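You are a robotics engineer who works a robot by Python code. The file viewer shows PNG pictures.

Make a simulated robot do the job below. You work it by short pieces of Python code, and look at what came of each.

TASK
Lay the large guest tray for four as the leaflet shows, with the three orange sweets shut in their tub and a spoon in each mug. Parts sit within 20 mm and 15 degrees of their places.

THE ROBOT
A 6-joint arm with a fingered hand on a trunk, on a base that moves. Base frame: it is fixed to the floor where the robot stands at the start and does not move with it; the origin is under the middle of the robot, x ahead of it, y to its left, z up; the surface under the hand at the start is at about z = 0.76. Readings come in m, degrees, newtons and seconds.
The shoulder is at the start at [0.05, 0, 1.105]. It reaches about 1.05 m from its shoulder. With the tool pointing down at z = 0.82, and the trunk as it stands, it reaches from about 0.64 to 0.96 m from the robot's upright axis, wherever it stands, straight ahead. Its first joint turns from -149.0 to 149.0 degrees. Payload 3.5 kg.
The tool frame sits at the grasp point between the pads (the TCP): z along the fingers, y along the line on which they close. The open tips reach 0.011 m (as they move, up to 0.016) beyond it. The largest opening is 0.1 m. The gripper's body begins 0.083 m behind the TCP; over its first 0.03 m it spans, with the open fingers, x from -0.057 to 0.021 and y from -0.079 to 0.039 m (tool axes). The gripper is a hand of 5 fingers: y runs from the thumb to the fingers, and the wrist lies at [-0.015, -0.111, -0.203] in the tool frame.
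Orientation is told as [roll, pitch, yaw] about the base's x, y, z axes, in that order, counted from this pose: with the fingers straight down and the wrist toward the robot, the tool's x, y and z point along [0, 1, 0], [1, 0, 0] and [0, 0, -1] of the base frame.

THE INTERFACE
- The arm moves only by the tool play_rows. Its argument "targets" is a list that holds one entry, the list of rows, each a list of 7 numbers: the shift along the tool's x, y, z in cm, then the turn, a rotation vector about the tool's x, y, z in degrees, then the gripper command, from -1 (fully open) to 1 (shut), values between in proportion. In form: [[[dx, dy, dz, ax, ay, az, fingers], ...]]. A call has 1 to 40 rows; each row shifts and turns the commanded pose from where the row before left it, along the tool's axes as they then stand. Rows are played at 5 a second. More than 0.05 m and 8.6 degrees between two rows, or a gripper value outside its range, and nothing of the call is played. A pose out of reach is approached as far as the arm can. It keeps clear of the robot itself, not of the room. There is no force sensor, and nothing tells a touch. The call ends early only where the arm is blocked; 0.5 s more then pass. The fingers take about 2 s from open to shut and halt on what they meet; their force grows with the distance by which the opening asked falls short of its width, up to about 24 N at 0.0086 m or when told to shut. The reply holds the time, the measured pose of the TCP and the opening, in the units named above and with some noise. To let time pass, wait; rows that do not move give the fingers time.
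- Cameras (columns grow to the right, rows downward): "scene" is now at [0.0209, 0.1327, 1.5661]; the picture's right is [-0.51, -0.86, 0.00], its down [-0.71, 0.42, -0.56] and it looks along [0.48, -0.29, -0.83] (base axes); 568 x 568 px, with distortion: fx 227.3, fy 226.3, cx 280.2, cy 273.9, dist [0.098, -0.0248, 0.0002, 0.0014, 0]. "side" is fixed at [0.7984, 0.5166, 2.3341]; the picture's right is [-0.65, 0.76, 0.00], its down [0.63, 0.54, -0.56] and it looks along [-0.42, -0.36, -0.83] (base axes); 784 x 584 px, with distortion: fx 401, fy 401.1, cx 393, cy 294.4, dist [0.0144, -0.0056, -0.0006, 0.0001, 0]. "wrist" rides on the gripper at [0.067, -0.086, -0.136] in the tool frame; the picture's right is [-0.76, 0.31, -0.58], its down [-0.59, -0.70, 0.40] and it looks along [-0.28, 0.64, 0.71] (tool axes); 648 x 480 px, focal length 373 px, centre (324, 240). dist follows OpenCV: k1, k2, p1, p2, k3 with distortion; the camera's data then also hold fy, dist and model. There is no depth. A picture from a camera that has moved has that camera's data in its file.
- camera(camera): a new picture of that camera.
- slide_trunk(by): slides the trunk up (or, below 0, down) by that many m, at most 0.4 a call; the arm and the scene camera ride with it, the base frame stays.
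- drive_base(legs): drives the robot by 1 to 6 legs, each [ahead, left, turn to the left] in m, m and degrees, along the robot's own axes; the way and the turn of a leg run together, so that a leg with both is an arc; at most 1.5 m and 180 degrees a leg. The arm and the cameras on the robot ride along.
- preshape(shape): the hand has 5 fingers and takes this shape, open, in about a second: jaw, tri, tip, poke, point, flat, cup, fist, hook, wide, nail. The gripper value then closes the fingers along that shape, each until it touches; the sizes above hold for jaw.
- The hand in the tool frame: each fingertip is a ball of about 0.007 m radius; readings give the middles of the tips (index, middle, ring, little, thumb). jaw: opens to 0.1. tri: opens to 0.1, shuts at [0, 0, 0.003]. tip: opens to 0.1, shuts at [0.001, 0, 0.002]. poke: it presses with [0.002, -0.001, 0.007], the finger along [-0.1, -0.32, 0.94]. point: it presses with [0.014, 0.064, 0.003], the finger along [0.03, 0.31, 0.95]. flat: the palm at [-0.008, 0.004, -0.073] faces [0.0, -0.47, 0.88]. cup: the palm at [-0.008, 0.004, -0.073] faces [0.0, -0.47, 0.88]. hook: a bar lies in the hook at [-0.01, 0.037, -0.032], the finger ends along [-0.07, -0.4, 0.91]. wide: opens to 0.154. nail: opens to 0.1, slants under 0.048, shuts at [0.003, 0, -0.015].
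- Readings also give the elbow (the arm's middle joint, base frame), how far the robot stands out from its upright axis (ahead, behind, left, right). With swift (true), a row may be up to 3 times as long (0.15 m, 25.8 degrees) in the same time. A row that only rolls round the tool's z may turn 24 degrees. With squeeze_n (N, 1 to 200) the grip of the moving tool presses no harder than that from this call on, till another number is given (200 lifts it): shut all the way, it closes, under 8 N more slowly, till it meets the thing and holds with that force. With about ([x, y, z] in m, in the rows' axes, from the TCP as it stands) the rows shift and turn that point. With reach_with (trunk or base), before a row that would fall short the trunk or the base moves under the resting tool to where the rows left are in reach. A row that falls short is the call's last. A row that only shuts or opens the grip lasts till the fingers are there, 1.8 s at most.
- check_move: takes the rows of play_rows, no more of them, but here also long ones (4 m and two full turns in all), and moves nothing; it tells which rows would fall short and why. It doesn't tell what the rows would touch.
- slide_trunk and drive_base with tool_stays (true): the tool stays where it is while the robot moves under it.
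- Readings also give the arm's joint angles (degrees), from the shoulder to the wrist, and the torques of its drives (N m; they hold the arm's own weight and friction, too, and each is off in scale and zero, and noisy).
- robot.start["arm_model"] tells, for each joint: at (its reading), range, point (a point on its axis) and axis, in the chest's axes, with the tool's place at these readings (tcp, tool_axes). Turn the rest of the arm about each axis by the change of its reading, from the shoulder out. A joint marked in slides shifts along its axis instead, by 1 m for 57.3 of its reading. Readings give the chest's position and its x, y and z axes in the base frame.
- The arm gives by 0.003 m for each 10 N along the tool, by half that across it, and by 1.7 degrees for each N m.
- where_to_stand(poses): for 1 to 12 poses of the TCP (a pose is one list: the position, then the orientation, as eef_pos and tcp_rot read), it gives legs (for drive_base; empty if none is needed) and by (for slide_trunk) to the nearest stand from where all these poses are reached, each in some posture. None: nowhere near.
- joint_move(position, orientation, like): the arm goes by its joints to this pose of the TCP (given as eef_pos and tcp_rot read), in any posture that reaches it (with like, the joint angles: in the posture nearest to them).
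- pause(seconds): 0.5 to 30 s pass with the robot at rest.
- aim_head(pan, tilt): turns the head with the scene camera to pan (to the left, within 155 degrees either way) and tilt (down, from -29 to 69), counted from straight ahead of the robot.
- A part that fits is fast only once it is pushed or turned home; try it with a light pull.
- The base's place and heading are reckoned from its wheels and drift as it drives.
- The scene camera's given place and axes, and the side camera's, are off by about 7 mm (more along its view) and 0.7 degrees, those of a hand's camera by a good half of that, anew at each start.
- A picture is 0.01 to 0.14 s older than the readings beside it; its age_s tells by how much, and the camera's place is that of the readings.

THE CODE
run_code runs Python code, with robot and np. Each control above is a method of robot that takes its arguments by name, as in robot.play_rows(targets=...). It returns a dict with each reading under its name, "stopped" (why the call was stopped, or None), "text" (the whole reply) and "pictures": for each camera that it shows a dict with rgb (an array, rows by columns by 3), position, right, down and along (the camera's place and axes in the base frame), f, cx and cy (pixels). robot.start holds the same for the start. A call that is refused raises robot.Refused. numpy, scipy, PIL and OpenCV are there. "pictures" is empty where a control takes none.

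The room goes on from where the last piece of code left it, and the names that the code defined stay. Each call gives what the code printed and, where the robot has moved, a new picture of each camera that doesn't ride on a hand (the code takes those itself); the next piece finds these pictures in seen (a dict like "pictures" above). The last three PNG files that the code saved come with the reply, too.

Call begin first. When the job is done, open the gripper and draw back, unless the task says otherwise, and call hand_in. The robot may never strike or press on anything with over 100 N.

Request:
begin()

```text
The code runs in /workdir/runs/start0.
time: 0.0
eef_pos: [0.6116, 0.1091, 1.0537]
tcp_rot: [0.0, 0.2, 0.1]
opening: 0.0998
shape: jaw
fingertips: [[0.006, 0.0545, -0.0001], [-0.011, 0.0574, 0.004], [-0.0279, 0.0573, -0.0004], [-0.0429, 0.0536, -0.0206], [-0.0002, -0.0582, 0.0029]]
joint angles: [-11.6, 108.3, 0.0, 0.2, -7.3, -72.2, 11.6]
joint torques: [-0.46, 12.37, -0.12, 12.43, -0.1, 0.54, -0.02]
elbow: [0.4111, 0.0772, 1.2247]
trunk travel left (down, up): [-0.6, 0.11]
robot x, y, heading: [0.0006, 0.0019, -0.2]
stands out: [0.682, 0.31, 0.31, 0.31]
chest position: [0.0005, 0.0008, 1.1043]
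chest axes: [[1.0, 0.0, -0.0005], [0.0, 1.0, -0.0009], [0.0005, 0.0009, 1.0]]
head pan, tilt: [-30.8, 55.9]
at 0 s; pictures: scene, side
```

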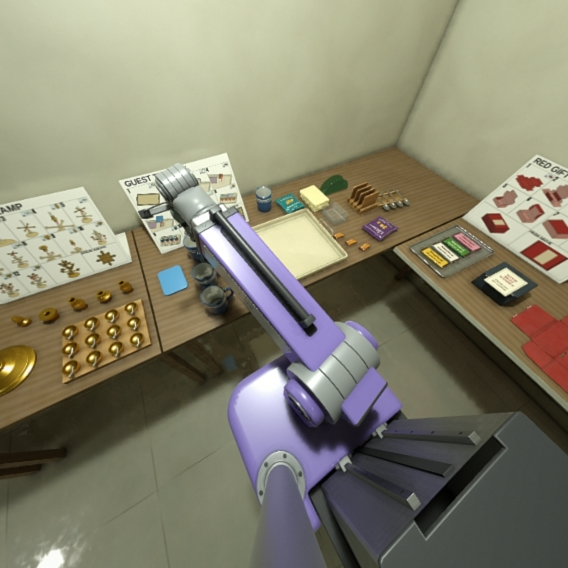

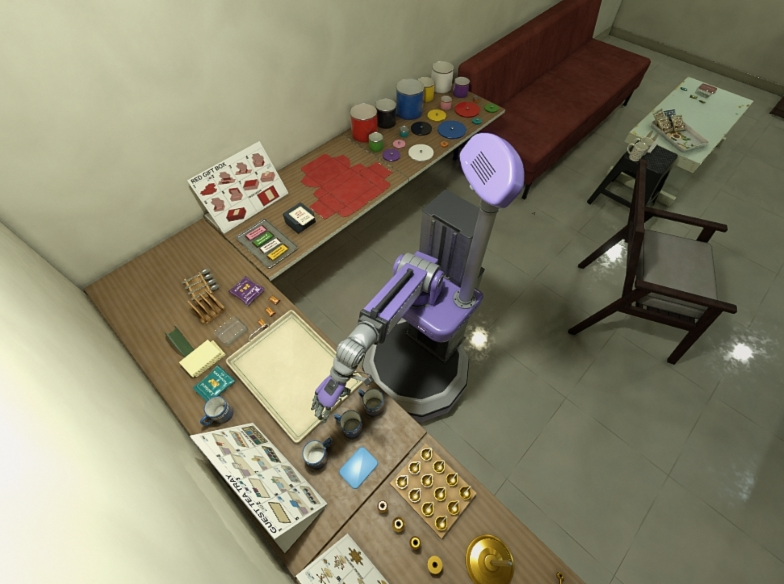

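```python
from PIL import Image
import cv2, json
def save(p,name,scale=1,crop=None):
    im=Image.fromarray(p['rgb'] if isinstance(p,dict) else p)
    if crop: im=im.crop(crop)
    if scale!=1: im=im.resize((int(im.width*scale),int(im.height*scale)),Image.LANCZOS)
    im.save(name)
r=robot.camera(camera='wrist')
print(r['text'])
w=r['pictures']['wrist']
print({k:v for k,v in w.items() if k!='rgb'})
save(w,'w.png',1.5)
print(robot.start.keys())
print(robot.start['arm_model'])
s=robot.start['pictures']
save(s['side'],'s.png',3,(150,240,450,580))
print({k:v for k,v in s['side'].items() if k!='rgb'})
print({k:v for k,v in s['scene'].items() if k!='rgb'})
```

```text
taken
{'position': array([0.5248, 0.1759, 1.189 ]), 'right': array([ 0.3097, -0.7565,  0.576 ]), 'down': array([-0.7048, -0.5893, -0.3949]), 'along': array([ 0.6382, -0.2837, -0.7157]), 'f': 373.0, 'cx': 324.0, 'cy': 240.0, 'age_s': 0.047}
dict_keys(['stopped', 'text', 'time', 'eef_pos', 'tcp_rot', 'opening', 'shape', 'fingertips', 'joint angles', 'joint torques', 'elbow', 'trunk travel left (down, up)', 'robot x, y, heading', 'stands out', 'chest position', 'chest axes', 'head pan, tilt', 'pictures', 'arm_model'])
{'at': [-11.64, 108.29, 0.0, 0.23, -7.32, -72.18, 11.6], 'range': [[-147.0, 147.0], [38.0, 138.0], [0.0, 0.0], [0.0, 19.0], [-164.0, 164.0], [-115.0, 115.0], [-172.0, 172.0]], 'point': [[0.0495, -0.0009, -0.1297], [0.0494, -0.001, 0.0003], [0.3841, 0.0679, 0.1136], [0.4064, 0.0725, 0.1211], [0.4064, 0.0725, 0.1211], [0.4994, 0.0916, 0.1525], [0.5384, 0.0916, 0.1005]], 'axis': [[0.0005, 0.0009, -1.0], [0.2017, -0.9794, -0.0008], [0.0, 0.0, 0.0], [0.9298, 0.1913, 0.3145], [0.9298, 0.1913, 0.3145], [0.1608, -0.9796, 0.1203], [0.5997, 0.0002, -0.8003]], 'slides': [False, False, False, True, False, False,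 False], 'tcp': [0.6101, 0.1066, -0.0507], 'tool_axes': [[0.0, 1.0, 0.0003], [1.0, 0.0, -0.0027], [-0.0027, 0.0003, -1.0]]}
{'position': array([0.7984, 0.5166, 2.3341]), 'right': array([-0.6478,  0.7618,  0.    ]), 'down': array([ 0.633 ,  0.5383, -0.5564]), 'along': array([-0.4239, -0.3605, -0.8309]), 'f': 401.0, 'cx': 393.0, 'cy': 294.4, 'fy': 401.1, 'dist': array([ 0.0144, -0.0056, -0.0006,  0.0001,  0.    ]), 'model': 'radial', 'age_s': 0.059}
{'position': array([0.0209, 0.1327, 1.5661]), 'right': array([-0.5117, -0.8592,  0.001 ]), 'down': array([-0.7118,  0.4233, -0.5605]), 'along': array([ 0.4811, -0.2875, -0.8282]), 'f': 227.3, 'cx': 280.2, 'cy': 273.9, 'fy': 226.3, 'dist': array([ 0.098 , -0.0248,  0.0002,  0.0014,  0.    ]), 'model': 'radial', 'age_s': 0.044}
at 0 s; pictures: w.png, s.png
```

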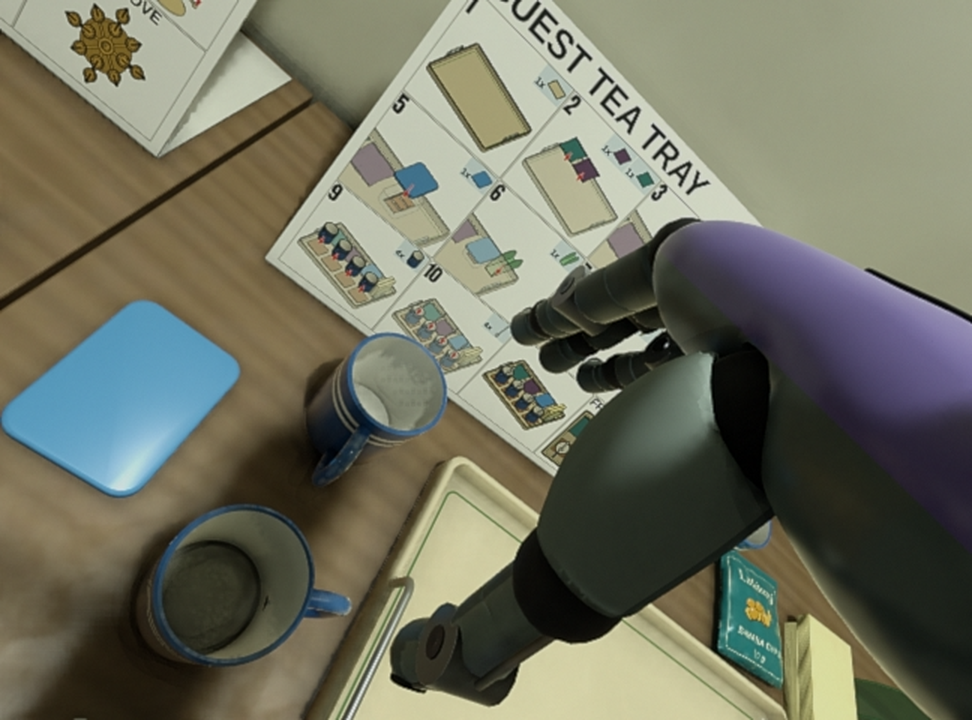

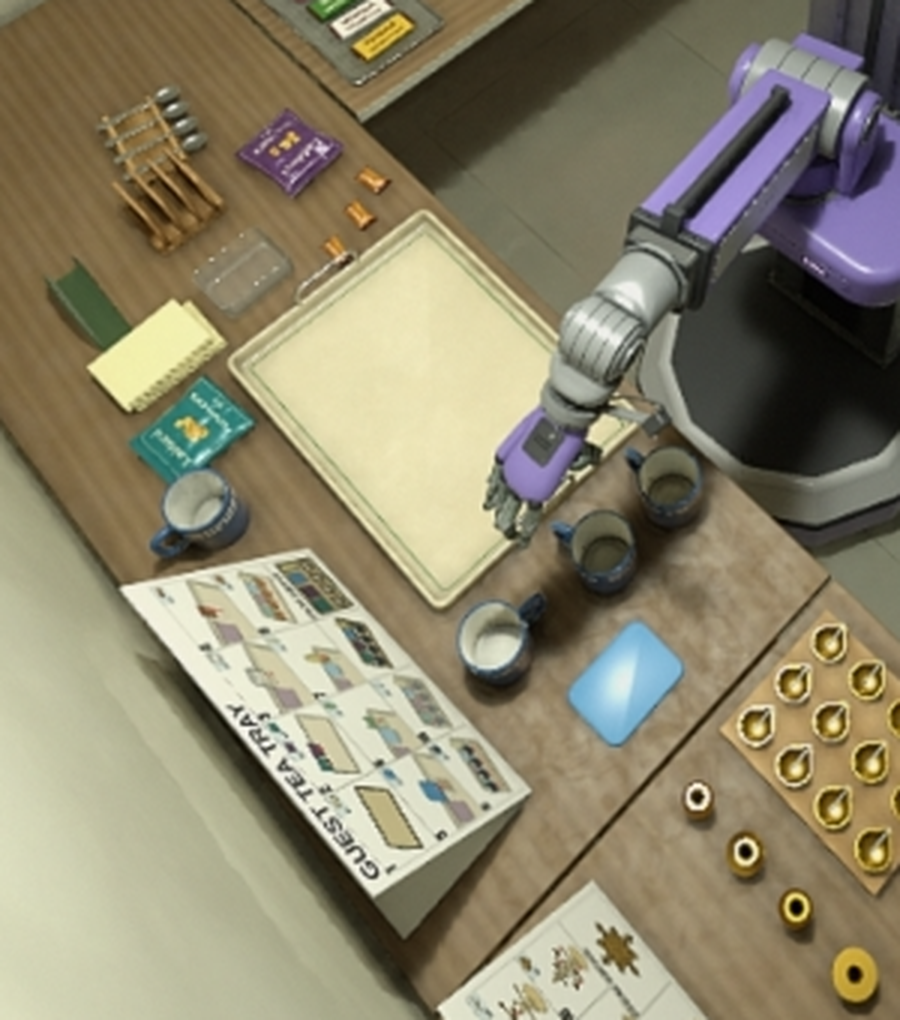

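```python
from scipy.spatial.transform import Rotation as Rot
np.set_printoptions(precision=4,suppress=True,linewidth=150)
R0=np.array([[0,1,0],[1,0,0],[0,0,-1.]]).T
def rpy2R(rpy): return Rot.from_euler('xyz',rpy,degrees=True).as_matrix()@R0
def R2rpy(R): return Rot.from_matrix(R@R0.T).as_euler('xyz',degrees=True)
def KD(p):
    K=np.array([[p['f'],0,p['cx']],[0,p.get('fy',p['f']),p['cy']],[0,0,1.]])
    return K,np.array(p.get('dist',np.zeros(5)),float)
def CR(p):
    M=np.array([p['right'],p['down'],p['along']]).T
    U,_,Vt=np.linalg.svd(M); return U@Vt
def ray(p,uv):
    K,D=KD(p)
    uv=np.array(uv,float).reshape(-1,1,2)
    n=cv2.undistortPointsIter(uv,K,D,None,None,(cv2.TERM_CRITERIA_COUNT|cv2.TERM_CRITERIA_EPS,100,1e-9)).reshape(-1,2)
    d=np.c_[n,np.ones(len(n))]@CR(p).T
    return d/np.linalg.norm(d,axis=1,keepdims=True)
def onz(p,uv,z):
    d=ray(p,uv); o=np.array(p['position'])
    P=o+d*((z-o[2])/d[:,2])[:,None]
    return P[0] if len(P)==1 else P
def proj(p,P):
    K,D=KD(p); P=np.array(P,float).reshape(-1,3)
    c=(P-p['position'])@CR(p)
    uv,_=cv2.projectPoints(c,np.zeros(3),np.zeros(3),K,D)
    uv=uv.reshape(-1,2)
    return uv[0] if len(uv)==1 else uv
def tri(obs):
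    A=np.zeros((3,3));b=np.zeros(3);L=[]
    for p,uv in obs:
        d=ray(p,uv)[0];o=np.array(p['position']);M=np.eye(3)-np.outer(d,d);A+=M;b+=M@o;L.append((M,o))
    X=np.linalg.solve(A,b)
    return X,np.array([np.linalg.norm(M@(X-o)) for M,o in L])
def ortho(p,z,x0,x1,y0,y1,res=0.001,grid=0.05,name=None):
    # top view: up = +x, left = +y
    xs=np.arange(x1,x0,-res); ys=np.arange(y1,y0,-res)
    X,Y=np.meshgrid(xs,ys,indexing='ij')
    P=np.c_[X.ravel(),Y.ravel(),np.full(X.size,z)]
    c=(P-p['position'])@CR(p)
    K,D=KD(p)
    n=c[:,:2]/np.maximum(c[:,2:],1e-3); r2=(n**2).sum(1)
    k=1+D[0]*r2+D[1]*r2**2
    xd=n[:,0]*k+2*D[2]*n[:,0]*n[:,1]+D[3]*(r2+2*n[:,0]**2)
    yd=n[:,1]*k+D[2]*(r2+2*n[:,1]**2)+2*D[3]*n[:,0]*n[:,1]
    u=K[0,0]*xd+K[0,2]; v=K[1,1]*yd+K[1,2]
    bad=(c[:,2]<0.01)|(r2>3.5); u[bad]=-10
    im=cv2.remap(p['rgb'],u.reshape(X.shape).astype(np.float32),v.reshape(X.shape).astype(np.float32),cv2.INTER_CUBIC)
    im=np.ascontiguousarray(im)
    if grid:
        ov=im.copy()
        for x in np.arange(np.ceil(x0/grid)*grid,x1,grid):
            j=int(round((x1-x)/res)); cv2.line(ov,(0,j),(im.shape[1],j),(255,255,255),1)
        for y in np.arange(np.ceil(y0/grid)*grid,y1,grid):
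            i=int(round((y1-y)/res)); cv2.line(ov,(i,0),(i,im.shape[0]),(255,255,255),1)
        im=cv2.addWeighted(ov,0.3,im,0.7,0)
        for x in np.arange(np.ceil(x0/grid)*grid,x1,grid):
            j=int(round((x1-x)/res)); cv2.putText(im,'%.2f'%x,(0,j-2),0,0.4,(255,255,0),1)
        for y in np.arange(np.ceil(y0/grid)*grid,y1,grid):
            i=int(round((y1-y)/res)); cv2.putText(im,'%.2f'%y,(i+1,12),0,0.4,(255,255,0),1)
    if name: Image.fromarray(im).save(name)
    return im
S0=robot.start['pictures']
ortho(S0['side'],0.76,0.2,1.1,-0.8,0.5,0.001,0.1,'o1.png')
ortho(S0['scene'],0.76,0.2,1.1,-0.8,0.5,0.001,0.1,'o2.png')
print(rpy2R(robot.start['tcp_rot']))
```

```text
[[-0.0017  1.     -0.0035]
 [ 1.      0.0017 -0.    ]
 [ 0.     -0.0035 -1.    ]]
at 0 s; pictures: o1.png, o2.png
```

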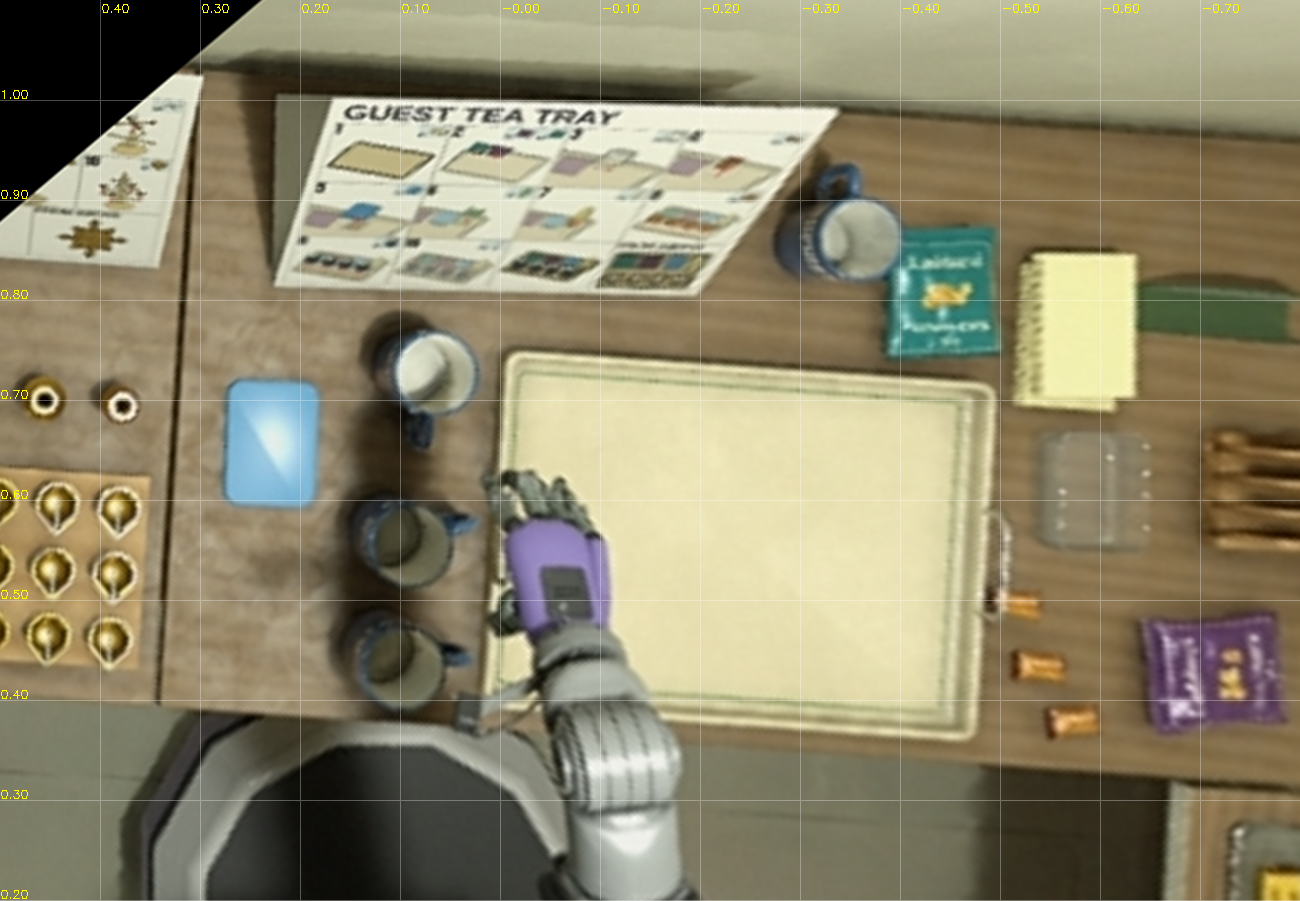

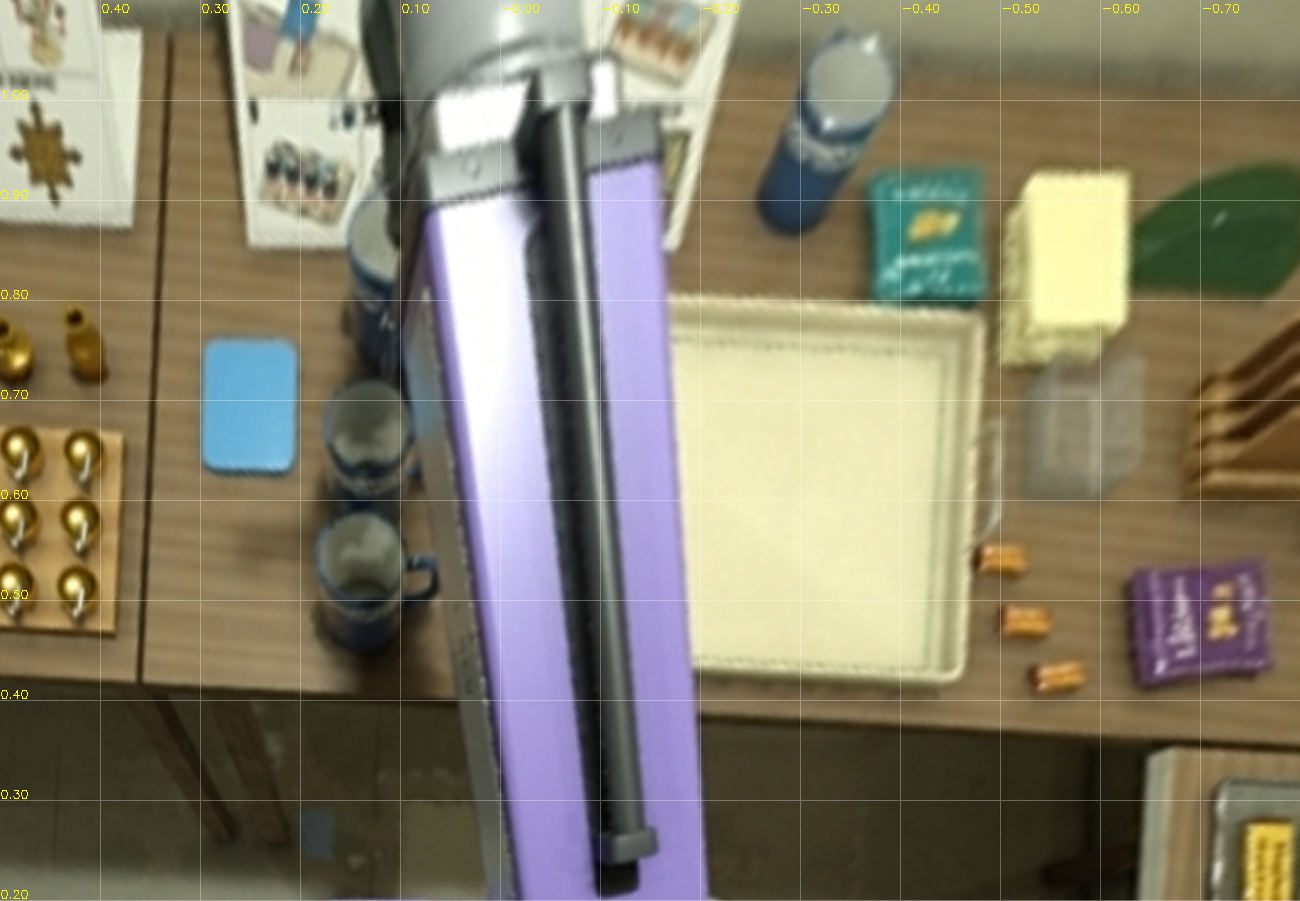

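```python
for a,b in [((278,539),(119,180)),((190.7,435.7),(226,153)),((326.7,504.3),(161,253)),((253.3,423.3),(248,221))]:
    print(tri([(S0['side'],a),(S0['scene'],b)]))
print(r.keys())
ST=dict(robot.start)
GRIP=-1.0
def upd(r):
    for k,v in r.items():
        if k not in('pictures',): ST[k]=v
    if r.get('stopped'): print('STOPPED:',r['stopped'])
    return r
def pose(): return np.array(ST['eef_pos'],float), rpy2R(ST['tcp_rot'])
def mkrows(p0,Ra,p1,Rb,g,step=0.03,astep=7.5):
    d=np.array(p1,float)-p0; rv=Rot.from_matrix(Ra.T@Rb).as_rotvec()
    n=max(1,int(np.ceil(max(np.linalg.norm(d)/step,np.degrees(np.linalg.norm(rv))/astep))))
    rows=[];R=Ra.copy();dR=Rot.from_rotvec(rv/n).as_matrix()
    for i in range(n):
        rows.append([float(x) for x in list(R.T@d/n*100)+list(np.degrees(rv/n))+[g]]);R=R@dR
    return rows
def asR(o): 
    o=np.array(o,float); return o if o.shape==(3,3) else rpy2R(o)
def chk(p1,o=None):
    p0,Ra=pose(); Rb=Ra if o is None else asR(o)
    rows=mkrows(p0,Ra,p1,Rb,GRIP,0.045,8)
    return robot.check_move(targets=[rows[:40]])['text']
def st():
    print('t',ST['time'],'pos',ST['eef_pos'],'rot',ST['tcp_rot'],'open',ST['opening'],'q',ST['joint angles'],'base',ST['robot x, y, heading'],'trunk',ST['trunk travel left (down, up)'])
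CAMP=np.array([0.067,-0.086,-0.136])
p0,Ra=pose()
CAMR=Ra.T@CR(w); print(CAMR, Ra.T@(w['position']-p0))
print(chk([0.6,0.0,1.0],[0,-30,0]))
```

```text
(array([0.9581, 0.2405, 1.0529]), array([0.0009, 0.0009]))
(array([ 0.9528, -0.1685,  1.0528]), array([0.0061, 0.0061]))
(array([0.815 , 0.2411, 0.8034]), array([0.0047, 0.0047]))
(array([ 0.8045, -0.1614,  0.8075]), array([0.006, 0.006]))
dict_keys(['stopped', 'text', 'taken', 'pictures'])
[[-0.757  -0.5881 -0.2848]
 [ 0.3064 -0.7045  0.6402]
 [-0.5771  0.3974  0.7135]] [ 0.067  -0.0872 -0.135 ]
would fall short: row 1, 2, 3, 4 (row 1: joint 3 at its end (1 is at the shoulder); short by 0.029 m and 7.0 degrees; the last pose is in reach with the trunk moved by -0.35 m; with reach_with the robot looks for a place from which the rows are in reach)
fingertips at the last pose, as now bent (base frame): [[0.647, 0.004, 1.028], [0.65, -0.013, 1.025], [0.648, -0.03, 1.029], [0.634, -0.045, 1.045], [0.55, -0.002, 0.968]]
at 0 s; pictures: scene, side
```

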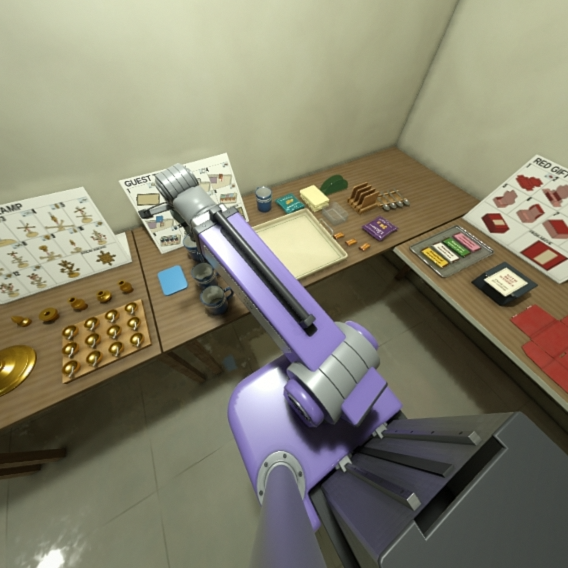

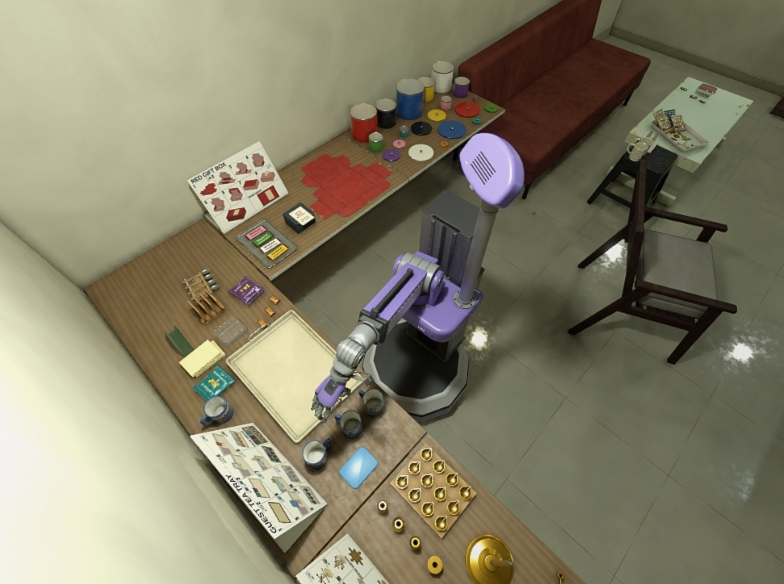

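```python
from scipy.optimize import least_squares
AM=robot.start['arm_model']
AT=np.array(AM['at']);RNG=np.array(AM['range']);PT=np.array(AM['point']);AX=np.array(AM['axis'])
TA=np.array(AM['tool_axes']).T
def fkc(q):
    R=np.eye(3);t=np.zeros(3);pts=[]
    for i in range(7):
        pts.append(R@PT[i]+t)
        if i==2: continue
        d=q[i]-AT[i];a=AX[i]/np.linalg.norm(AX[i])
        if AM['slides'][i]: t=t+R@a*d/57.3
        else:
            Ri=Rot.from_rotvec(a*np.radians(d)).as_matrix()
            t=t+R@(PT[i]-Ri@PT[i]);R=R@Ri
    return R@np.array(AM['tcp'])+t,R@TA,np.array(pts)
def chest(): return np.array(ST['chest position']),np.array(ST['chest axes']).T
def ik(p,o,q0=None,ch=None):
    c,C=chest() if ch is None else ch
    pc=C.T@(np.array(p)-c);Rc=C.T@asR(o)
    idx=[0,1,3,4,5,6]
    q0=np.array(ST['joint angles'] if q0 is None else q0,float)
    def f(x):
        q=np.zeros(7);q[idx]=x;pp,RR,_=fkc(q)
        return np.r_[(pp-pc)*100,Rot.from_matrix(Rc.T@RR).as_rotvec()*30]
    lo,hi=RNG[idx,0],RNG[idx,1]
    s=least_squares(f,np.clip(q0[idx],lo+1e-3,hi-1e-3),bounds=(lo,hi))
    q=np.zeros(7);q[idx]=s.x
    return q,np.linalg.norm(s.fun)
def campose(cpos,target,roll=0,uv=(324,240)):
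    # tool pose so that pixel uv of the wrist camera looks at target
    a=np.array(target,float)-cpos;a/=np.linalg.norm(a)
    rt=np.cross(a,[0,0,1.]);rt/=np.linalg.norm(rt);dn=np.cross(a,rt)
    C=np.array([rt,dn,a]).T@Rot.from_euler('z',roll,degrees=True).as_matrix()
    d=np.array([(uv[0]-324)/373,(uv[1]-240)/373,1]);d/=np.linalg.norm(d)
    ax=np.cross(d,[0,0,1.]);n=np.linalg.norm(ax)
    if n>1e-9: C=C@Rot.from_rotvec(ax/n*np.arcsin(n)).as_matrix()
    R=C@CAMR.T
    return np.array(cpos)-R@CAMP,R
LC=np.array([0.882,0.038,0.928]);LN=np.array([-0.865,0.02,0.5])
for d in (0.35,0.28):
  for roll in (-60,-40,-20,0,20,40,60):
    p,R=campose(LC+LN*d,LC,roll,(190,200))
    q,e=ik(p,R);print(d,roll,p,R2rpy(R),q,round(e,2))
```

```text
0.35 -60 [ 0.7255 -0.0295  1.0444] [-23.0662 -22.4028  17.4667] [  2.2831  98.7795   0.       0.8021  -1.1648 -35.523  -22.6291] 0.0
0.35 -40 [ 0.7126 -0.0328  1.0221] [ -4.421  -25.4174  -0.2327] [  3.7547  96.4487   0.       0.      -0.7121 -33.973   -3.6922] 0.09
0.35 -20 [ 0.7    -0.0272  1.0001] [ 14.3794 -23.0359 -18.0907] [  4.2209  94.1411   0.       0.      -1.041  -33.8926  16.2386] 1.51
0.35 0 [ 0.6893 -0.0132  0.981 ] [ 31.047  -15.7824 -33.7594] [  3.5158  91.7334   0.       0.      -2.3978 -33.7605  37.5641] 2.87
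0.35 20 [0.6817 0.0074 0.9671] [ 44.7442  -4.9123 -46.3258] [  1.5642  89.526    0.       0.      -5.0472 -33.6296  60.7045] 3.98
0.35 40 [0.6783 0.0321 0.9601] [ 55.8701   8.3534 -56.0721] [ -1.5312  87.8358   0.       0.      -9.044  -33.692   85.7931] 4.68
0.35 60 [0.6793 0.0581 0.9609] [ 65.2317  23.1343 -63.589 ] [ -5.3797  86.9398   0.       0.     -13.7917 -34.1884 112.1217] 4.83
0.28 -60 [ 0.7861 -0.0309  1.0094] [-23.0662 -22.4028  17.4667] [  2.1774  94.21     0.       4.0255  -1.5004 -30.9572 -22.2426] 0.0
0.28 -40 [ 0.7731 -0.0342  0.9871] [ -4.421  -25.4174  -0.2327] [  3.4787  91.9795   0.       3.2534  -1.3194 -29.4268  -3.0029] 0.0
0.28 -20 [ 0.7606 -0.0286  0.9651] [ 14.3794 -23.0359 -18.0907] [  3.8251  89.3919   0.       2.4459  -2.3093 -27.8651  17.7037] 0.0
0.28 0 [ 0.7498 -0.0146  0.946 ] [ 31.047  -15.7824 -33.7594] [  3.1     86.7422   0.       1.7015  -4.6147 -26.4872  40.1404] 0.0
0.28 20 [0.7423 0.006  0.9321] [ 44.7442  -4.9123 -46.3258] [  1.3133  84.3832   0.       1.1181  -8.1178 -25.5739  64.2646] 0.0
0.28 40 [0.7388 0.0307 0.9251] [ 55.8701   8.3534 -56.0721] [ -1.3536  82.6766   0.       0.7777 -12.2452 -25.389   89.4743] 0.0
0.28 60 [0.7398 0.0567 0.9259] [ 65.2317  23.1343 -63.589 ] [ -4.5365  81.9091   0.       0.7306 -16.0467 -26.0375 114.6529] 0.0
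at 0 s; pictures: none, as the robot has not moved
```

```python
def play(rows,**kw):
    r=None
    for i in range(0,len(rows),40):
        r=upd(robot.play_rows(targets=[rows[i:i+40]],**kw))
        if r.get('stopped'): break
    return r
def go(p1=None,o=None,g=None,step=0.03,astep=7.5,quiet=False,**kw):
    global GRIP
    if g is not None: GRIP=float(g)
    p0,Ra=pose(); Rb=Ra if o is None else asR(o); p1=p0 if p1 is None else np.array(p1,float)
    r=play(mkrows(p0,Ra,p1,Rb,GRIP,step,astep),**kw)
    p,R=pose(); e=np.linalg.norm(p-p1); ea=np.degrees(Rot.from_matrix(R.T@Rb).magnitude())
    if e>0.003 or ea>1.5: print('  off by',(p-p1).round(4),round(ea,1),'deg |',r['text'][:200].replace('\n',' / '))
    if not quiet: st()
    return r
W={}
def snap(name=None,scale=1.5,cam='wrist'):
    p=robot.camera(camera=cam)['pictures'][cam]; p=dict(p); p['st']=dict(ST)
    if name:
        W[name]=p; save(p,name+'.png',scale)
    return p
p,R=campose(LC+LN*0.35,LC,-60,(190,200))
r=go(p,R); print(r['text'])
snap('l0');
```

```text
t 2.3 pos [0.7232, -0.0304, 1.0445] rot [-23.1, -22.4, 17.4] open 0.0998 q [2.4, 98.9, 0.0, 0.7, -1.1, -35.6, -22.7] base [0.0006, 0.0019, -0.2] trunk [-0.6, 0.11]
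time: 2.3
eef_pos: [0.7232, -0.0304, 1.0445]
tcp_rot: [-23.1, -22.4, 17.4]
opening: 0.0998
shape: jaw
fingertips: [[0.006, 0.0545, -0.0001], [-0.011, 0.0574, 0.004], [-0.0279, 0.0573, -0.0004], [-0.0435, 0.0544, -0.0212], [-0.0002, -0.0582, 0.0029]]
joint angles: [2.4, 98.9, 0.0, 0.7, -1.1, -35.6, -22.7]
joint torques: [-1.03, 13.69, 0.03, 6.13, 0.03, 0.7, 0.03]
elbow: [0.438, -0.0137, 1.1634]
joints allow a turn about the tool's z of: [180.0, -160.0]
trunk travel left (down, up): [-0.6, 0.11]
robot x, y, heading: [0.0006, 0.0019, -0.2]
stands out: [0.789, 0.31, 0.31, 0.31]
chest position: [0.0006, 0.0005, 1.1043]
chest axes: [[1.0, 0.0, -0.0006], [0.0, 1.0, -0.0006], [0.0006, 0.0006, 1.0]]
head pan, tilt: [-30.8, 55.9]
at 2 s; pictures: scene, side, l0.png
```

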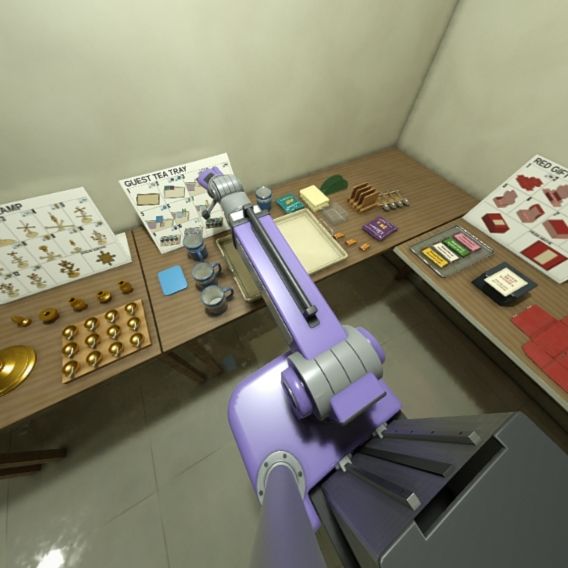

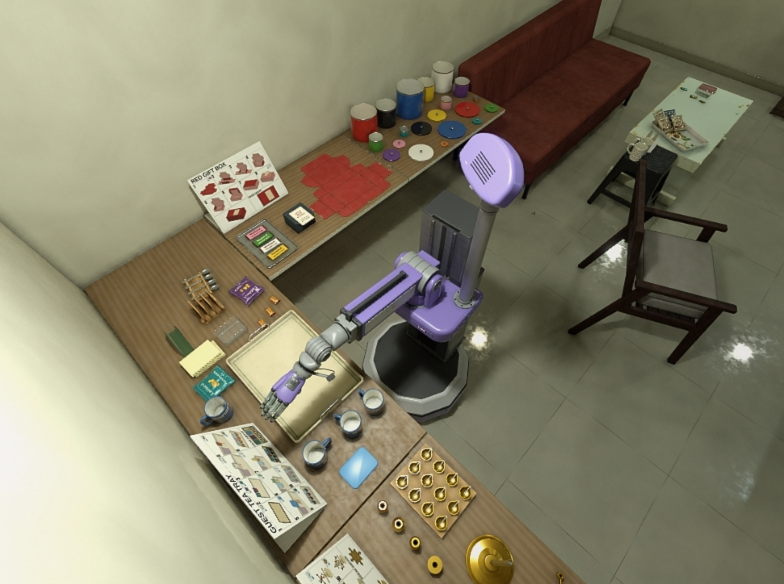

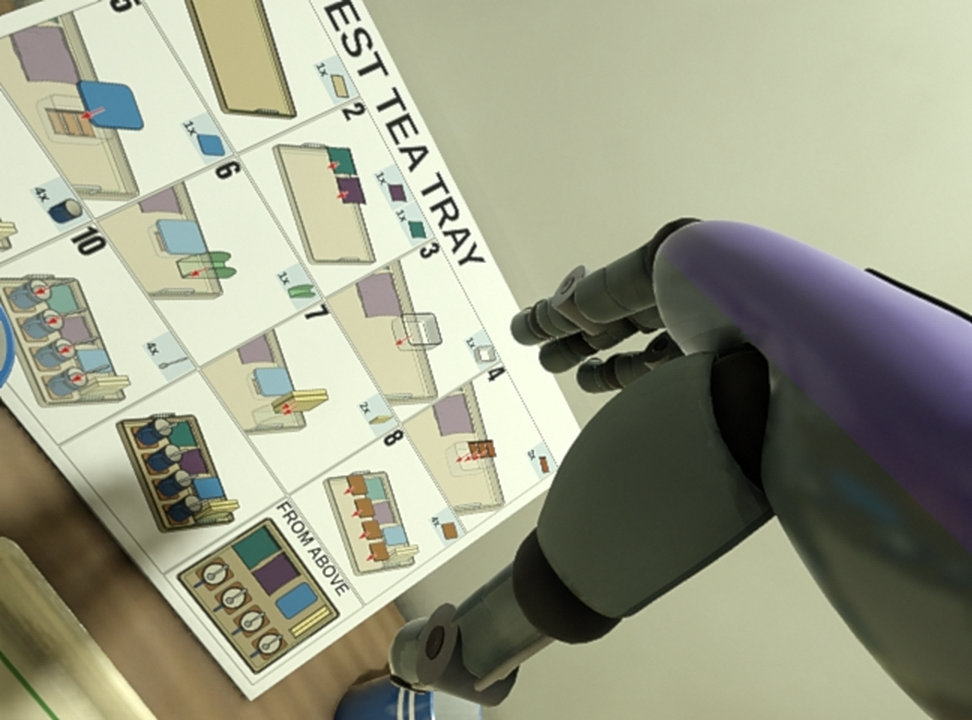

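```python
r=upd(robot.preshape(shape='fist')); print(r['fingertips'],r['opening'])
LU=np.array([-0.02,-1,0.]);LU/=np.linalg.norm(LU);LN=LN-LU*(LN@LU);LN/=np.linalg.norm(LN);LV=np.cross(LN,LU)
print(LU,LV,LN)
def box(lo,hi): return np.array([[x,y,z] for x in(lo[0],hi[0]) for y in (lo[1],hi[1]) for z in (lo[2],hi[2])])
FB=box([-0.058,-0.053,-0.127],[0.028,0.04,-0.009])
def rect(p,u0,u1,v0,v1,res=0.0003):
    us=np.arange(u0,u1,res);vs=np.arange(v1,v0,-res);V,U=np.meshgrid(vs,us,indexing='ij')
    P=LC+U.reshape(-1,1)*LU+V.reshape(-1,1)*LV
    c=(P-p['position'])@CR(p);u=c[:,0]/c[:,2]*373+324;v=c[:,1]/c[:,2]*373+240
    return cv2.remap(p['rgb'],u.reshape(U.shape).astype(np.float32),v.reshape(U.shape).astype(np.float32),cv2.INTER_CUBIC)
for (u,v) in [(0.15,-0.09),(0.1,0.03),(-0.05,0.03),(-0.05,-0.08)]:
  T=LC+LU*u+LV*v
  for roll in (-90,-60,-30):
    p,R=campose(T+LN*0.21,T,roll,(220,200));q,e=ik(p,R);B=p+FB@R.T
    print(u,v,roll,p,R2rpy(R).round(0),round(e,2),'clear',((B-LC)@LN).min().round(3),B[:,2].min().round(3))
```

```text
[[0.0043, -0.0165, -0.0433], [-0.01, -0.0176, -0.0408], [-0.0251, -0.0202, -0.042], [-0.0352, -0.0165, -0.045], [0.0207, 0.019, -0.0168]] 0.0
[-0.02   -0.9998  0.    ] [ 0.5002 -0.01    0.8658] [-0.8657  0.0173  0.5003]
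0.15 -0.09 -90 [ 0.8125 -0.1609  0.9126] [-44.  -6.  39.] 0.0 clear 0.031 0.894
0.15 -0.09 -60 [ 0.7967 -0.1758  0.8857] [-21. -19.  18.] 0.0 clear 0.031 0.867
0.15 -0.09 -30 [ 0.7795 -0.1732  0.8559] [  7. -23.  -7.] 0.0 clear 0.031 0.837
0.1 0.03 -90 [ 0.8736 -0.1122  1.0165] [-44.  -6.  39.] 0.0 clear 0.031 0.998
0.1 0.03 -60 [ 0.8577 -0.1271  0.9896] [-21. -19.  18.] 0.0 clear 0.031 0.971
0.1 0.03 -30 [ 0.8405 -0.1244  0.9598] [  7. -23.  -7.] 0.0 clear 0.031 0.941
-0.05 0.03 -90 [0.8766 0.0378 1.0165] [-44.  -6.  39.] 0.0 clear 0.031 0.998
-0.05 0.03 -60 [0.8607 0.0229 0.9896] [-21. -19.  18.] 0.0 clear 0.031 0.971
-0.05 0.03 -30 [0.8435 0.0256 0.9598] [  7. -23.  -7.] 0.0 clear 0.031 0.941
-0.05 -0.08 -90 [0.8215 0.0389 0.9213] [-44.  -6.  39.] 0.0 clear 0.031 0.903
-0.05 -0.08 -60 [0.8057 0.024  0.8944] [-21. -19.  18.] 0.0 clear 0.031 0.875
-0.05 -0.08 -30 [0.7885 0.0267 0.8645] [  7. -23.  -7.] 0.0 clear 0.031 0.846
at 4 s; pictures: scene, side
```

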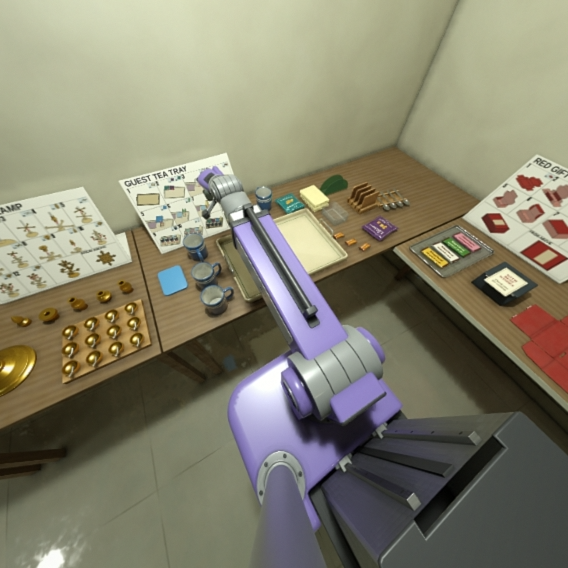

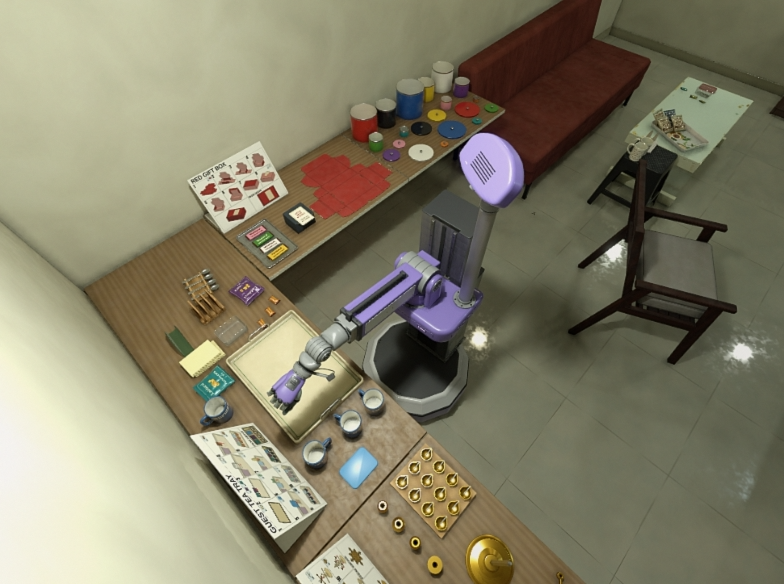

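```python
for n,(u,v) in [('l1',(0.1,0.03)),('l2',(0.13,-0.08))]:
    T=LC+LU*u+LV*v
    p,R=campose(T+LN*0.26,T,-90,(220,200)); go(p,R); snap(n)
```

```text
t 5.5 pos [0.8312, -0.1121, 1.0426] rot [-43.8, -6.3, 39.1] open 0.0 q [8.8, 97.7, 0.0, 7.6, 11.0, -38.9, -65.6] base [0.0006, 0.0019, -0.2] trunk [-0.6, 0.11]
t 6.7 pos [0.7748, -0.1401, 0.9451] rot [-43.3, -6.2, 38.5] open 0.0 q [12.4, 88.5, 0.0, 4.4, 19.0, -31.1, -74.9] base [0.0006, 0.0019, -0.2] trunk [-0.6, 0.11]
at 7 s; pictures: scene, side, l1.png, l2.png
```

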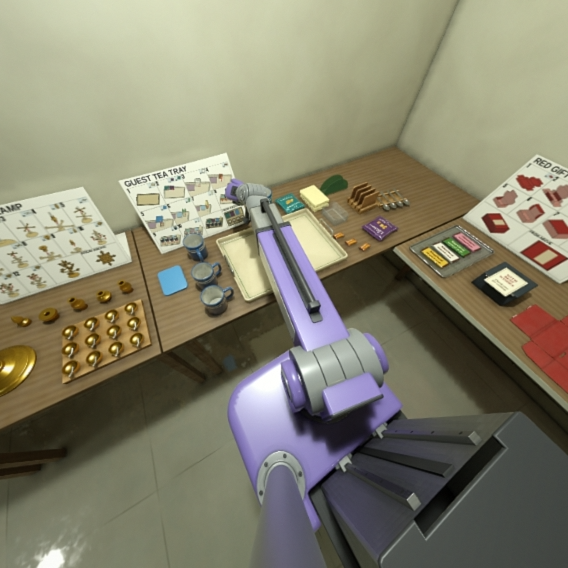

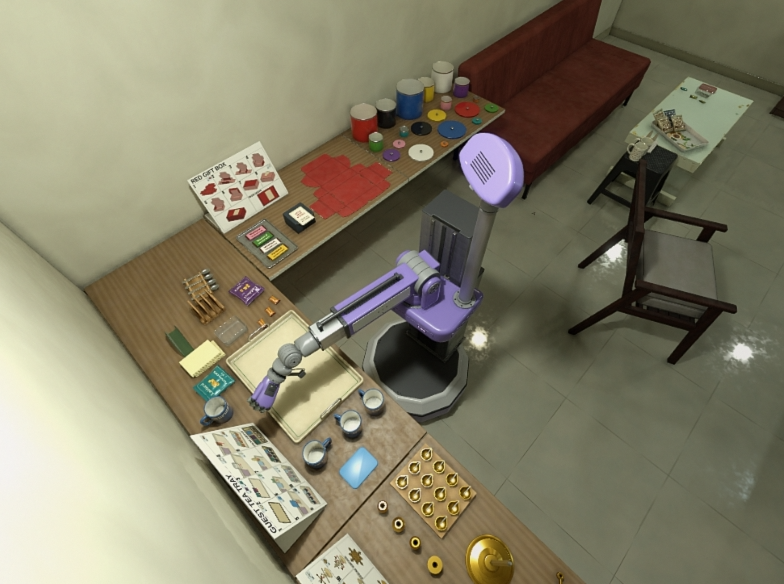

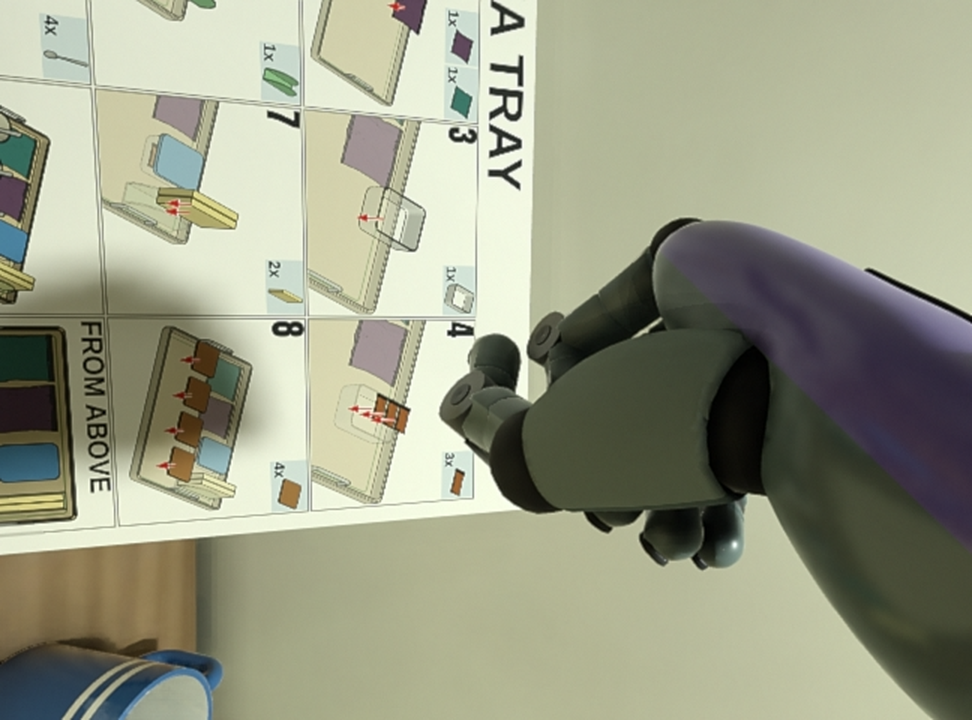

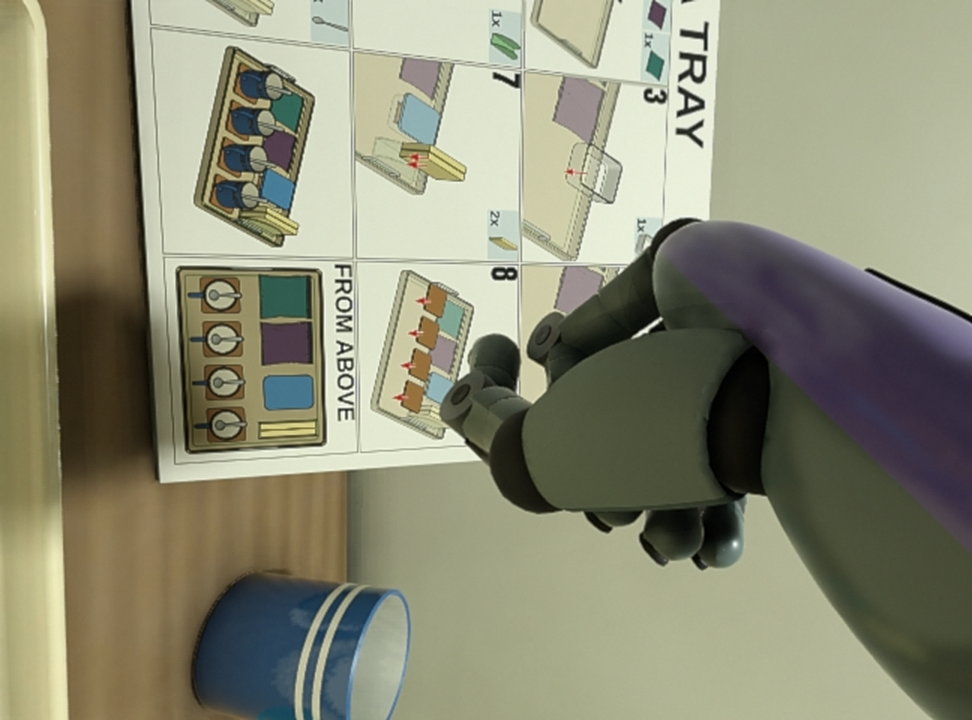

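```python
W['w0']=w
sift=cv2.SIFT_create(4000,contrastThreshold=0.02)
def feats(p,mask=None):
    g=cv2.cvtColor(p['rgb'],cv2.COLOR_RGB2GRAY); return sift.detectAndCompute(g,mask)
def match(a,b,ratio=0.75):
    ka,da=feats(a);kb,db=feats(b)
    m=cv2.BFMatcher().knnMatch(da,db,k=2)
    g=[x for x,y in m if x.distance<ratio*y.distance]
    A=np.array([ka[x.queryIdx].pt for x in g]);B=np.array([kb[x.trainIdx].pt for x in g])
    k=np.linalg.norm(A-B,axis=1)>3
    return A[k],B[k]
PP=[]
for a,b in [('l0','l1'),('l0','l2'),('l1','l2'),('w0','l0')]:
    A,B=match(W[a],W[b]);H,inl=cv2.findHomography(A,B,cv2.RANSAC,1.5);inl=inl.ravel()>0
    X=[tri([(W[a],x),(W[b],y)]) for x,y in zip(A[inl],B[inl])]
    P=np.array([x[0] for x in X]);E=np.array([x[1][0] for x in X])
    print(a,b,len(P),'res',E.mean().round(4),'dist to plane',((P-LC)@LN).mean().round(4),((P-LC)@LN).std().round(4));PP.append(P)
P=np.vstack(PP);c=P.mean(0);n=np.linalg.svd(P-c)[2][2];n*=np.sign(n@LN);print(c,n)
LC=LC+n*((c-LC)@n);LN=n;LU=np.cross([0,0,1.],LN);LU/=np.linalg.norm(LU);LV=np.cross(LN,LU);print(LC,LU,LV)
Image.fromarray(rect(W['l2'],-0.03,0.23,-0.16,0.12,0.00025)).save('a.png')
```

```text
l0 l1 136 res 0.001 dist to plane -0.0242 0.0023
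l0 l2 182 res 0.0013 dist to plane -0.0262 0.0007
l1 l2 161 res 0.0006 dist to plane -0.0372 0.002
w0 l0 116 res 0.0006 dist to plane -0.036 0.0016
[0.9192 0.0004 0.9324] [-0.8748  0.045   0.4824]
[0.9101 0.0366 0.9125] [-0.0514 -0.9987  0.    ] [ 0.4817 -0.0248  0.876 ]
at 7 s; pictures: a.png
```

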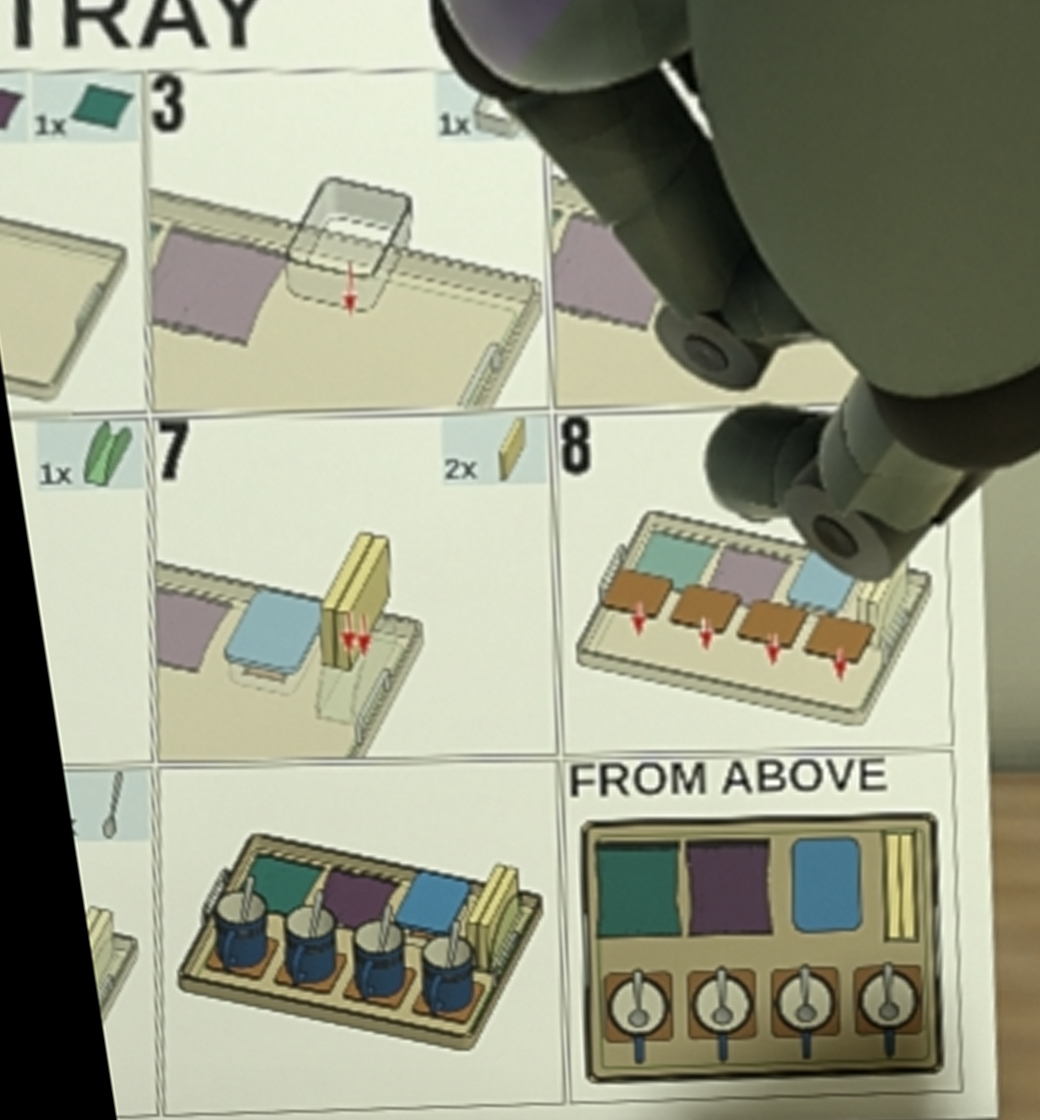

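```python
for n,(u,v),d,roll in [('l3',(0.165,-0.1),0.215,-90),('l4',(0.07,-0.06),0.215,-60),('l5',(0.13,0.05),0.215,-40),('l6',(-0.04,0.03),0.22,-20),('l7',(-0.1,0.04),0.24,-60),('l8',(-0.07,-0.07),0.25,-95)]:
    T=LC+LU*u+LV*v
    p,R=campose(T+LN*d,T,roll,(200,200));B=p+FB@R.T;q,e=ik(p,R)
    print(n,p,round(e,2),((B-LC)@LN).min().round(3),B[:,2].min().round(3), (T+LN*d).round(3))
```

```text
l3 [ 0.8266 -0.1745  0.8975] 0.0 0.04 0.875 [ 0.665 -0.116  0.929]
l4 [ 0.8344 -0.099   0.9045] 0.0 0.04 0.882 [ 0.689 -0.022  0.964]
l5 [ 0.8721 -0.1636  0.9791] 0.0 0.04 0.962 [ 0.739 -0.085  1.06 ]
l6 [0.8555 0.0135 0.9427] 0.0 0.045 0.915 [0.734 0.086 1.045]
l7 [0.8694 0.0694 1.0042] 0.0 0.065 0.982 [0.725 0.146 1.063]
l8 [0.8247 0.0656 0.9443] 0.0 0.075 0.923 [0.661 0.119 0.972]
at 7 s; pictures: none, as the robot has not moved
```

```python
for n,(u,v),d,roll in [('l3',(0.165,-0.1),0.215,-90),('l4',(0.07,-0.06),0.215,-60),('l5',(0.13,0.05),0.215,-40),('l6',(-0.04,0.03),0.22,-20),('l7',(-0.1,0.04),0.24,-60),('l8',(-0.07,-0.06),0.25,-95)]:
    T=LC+LU*u+LV*v
    p,R=campose(T+LN*d,T,roll,(200,200));go(p,R);robot.pause(seconds=0.5);upd(robot.pause(seconds=0.5));snap(n)
Image.fromarray(rect(W['l3'],0.1,0.225,-0.155,-0.055,0.00011)).save('a.png')
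Image.fromarray(rect(W['l4'],-0.03,0.15,-0.155,0.03,0.00017)).save('b.png')
Image.fromarray(rect(W['l6'],-0.2,0.05,-0.1,0.13,0.00022)).save('c.png')
```

```text
t 7.8 pos [0.8269, -0.1743, 0.8952] rot [-46.3, -9.5, 37.8] open 0.0 q [14.2, 82.7, 0.0, 7.4, 29.3, -22.1, -85.6] base [0.0006, 0.0019, -0.2] trunk [-0.6, 0.11]
t 10.3 pos [0.8338, -0.0984, 0.9055] rot [-22.4, -22.5, 16.1] open 0.0 q [8.4, 84.1, 0.0, 7.2, 11.2, -21.4, -35.8] base [0.0006, 0.0019, -0.2] trunk [-0.6, 0.11]
t 12.6 pos [0.8711, -0.1651, 0.9782] rot [-3.7, -25.4, -1.6] open 0.0 q [14.5, 90.9, 0.0, 9.9, 17.7, -29.8, -23.7] base [0.0006, 0.0019, -0.2] trunk [-0.6, 0.11]
t 15.6 pos [0.8576, 0.0145, 0.9432] rot [14.8, -24.0, -18.8] open 0.0 q [-0.8, 87.2, 0.0, 7.7, -13.3, -25.2, 30.4] base [0.0006, 0.0019, -0.2] trunk [-0.6, 0.11]
t 18.3 pos [0.869, 0.0695, 1.005] rot [-22.1, -22.5, 15.9] open 0.0 q [-7.3, 93.3, 0.0, 9.0, -18.8, -32.0, -1.7] base [0.0006, 0.0019, -0.2] trunk [-0.6, 0.11]
t 20.6 pos [0.8283, 0.0649, 0.9543] rot [-49.7, -6.4, 40.2] open 0.0 q [-9.1, 88.0, 0.0, 6.6, -23.9, -26.9, -31.1] base [0.0006, 0.0019, -0.2] trunk [-0.6, 0.11]
at 22 s; pictures: scene, side, a.png, b.png, c.png
```

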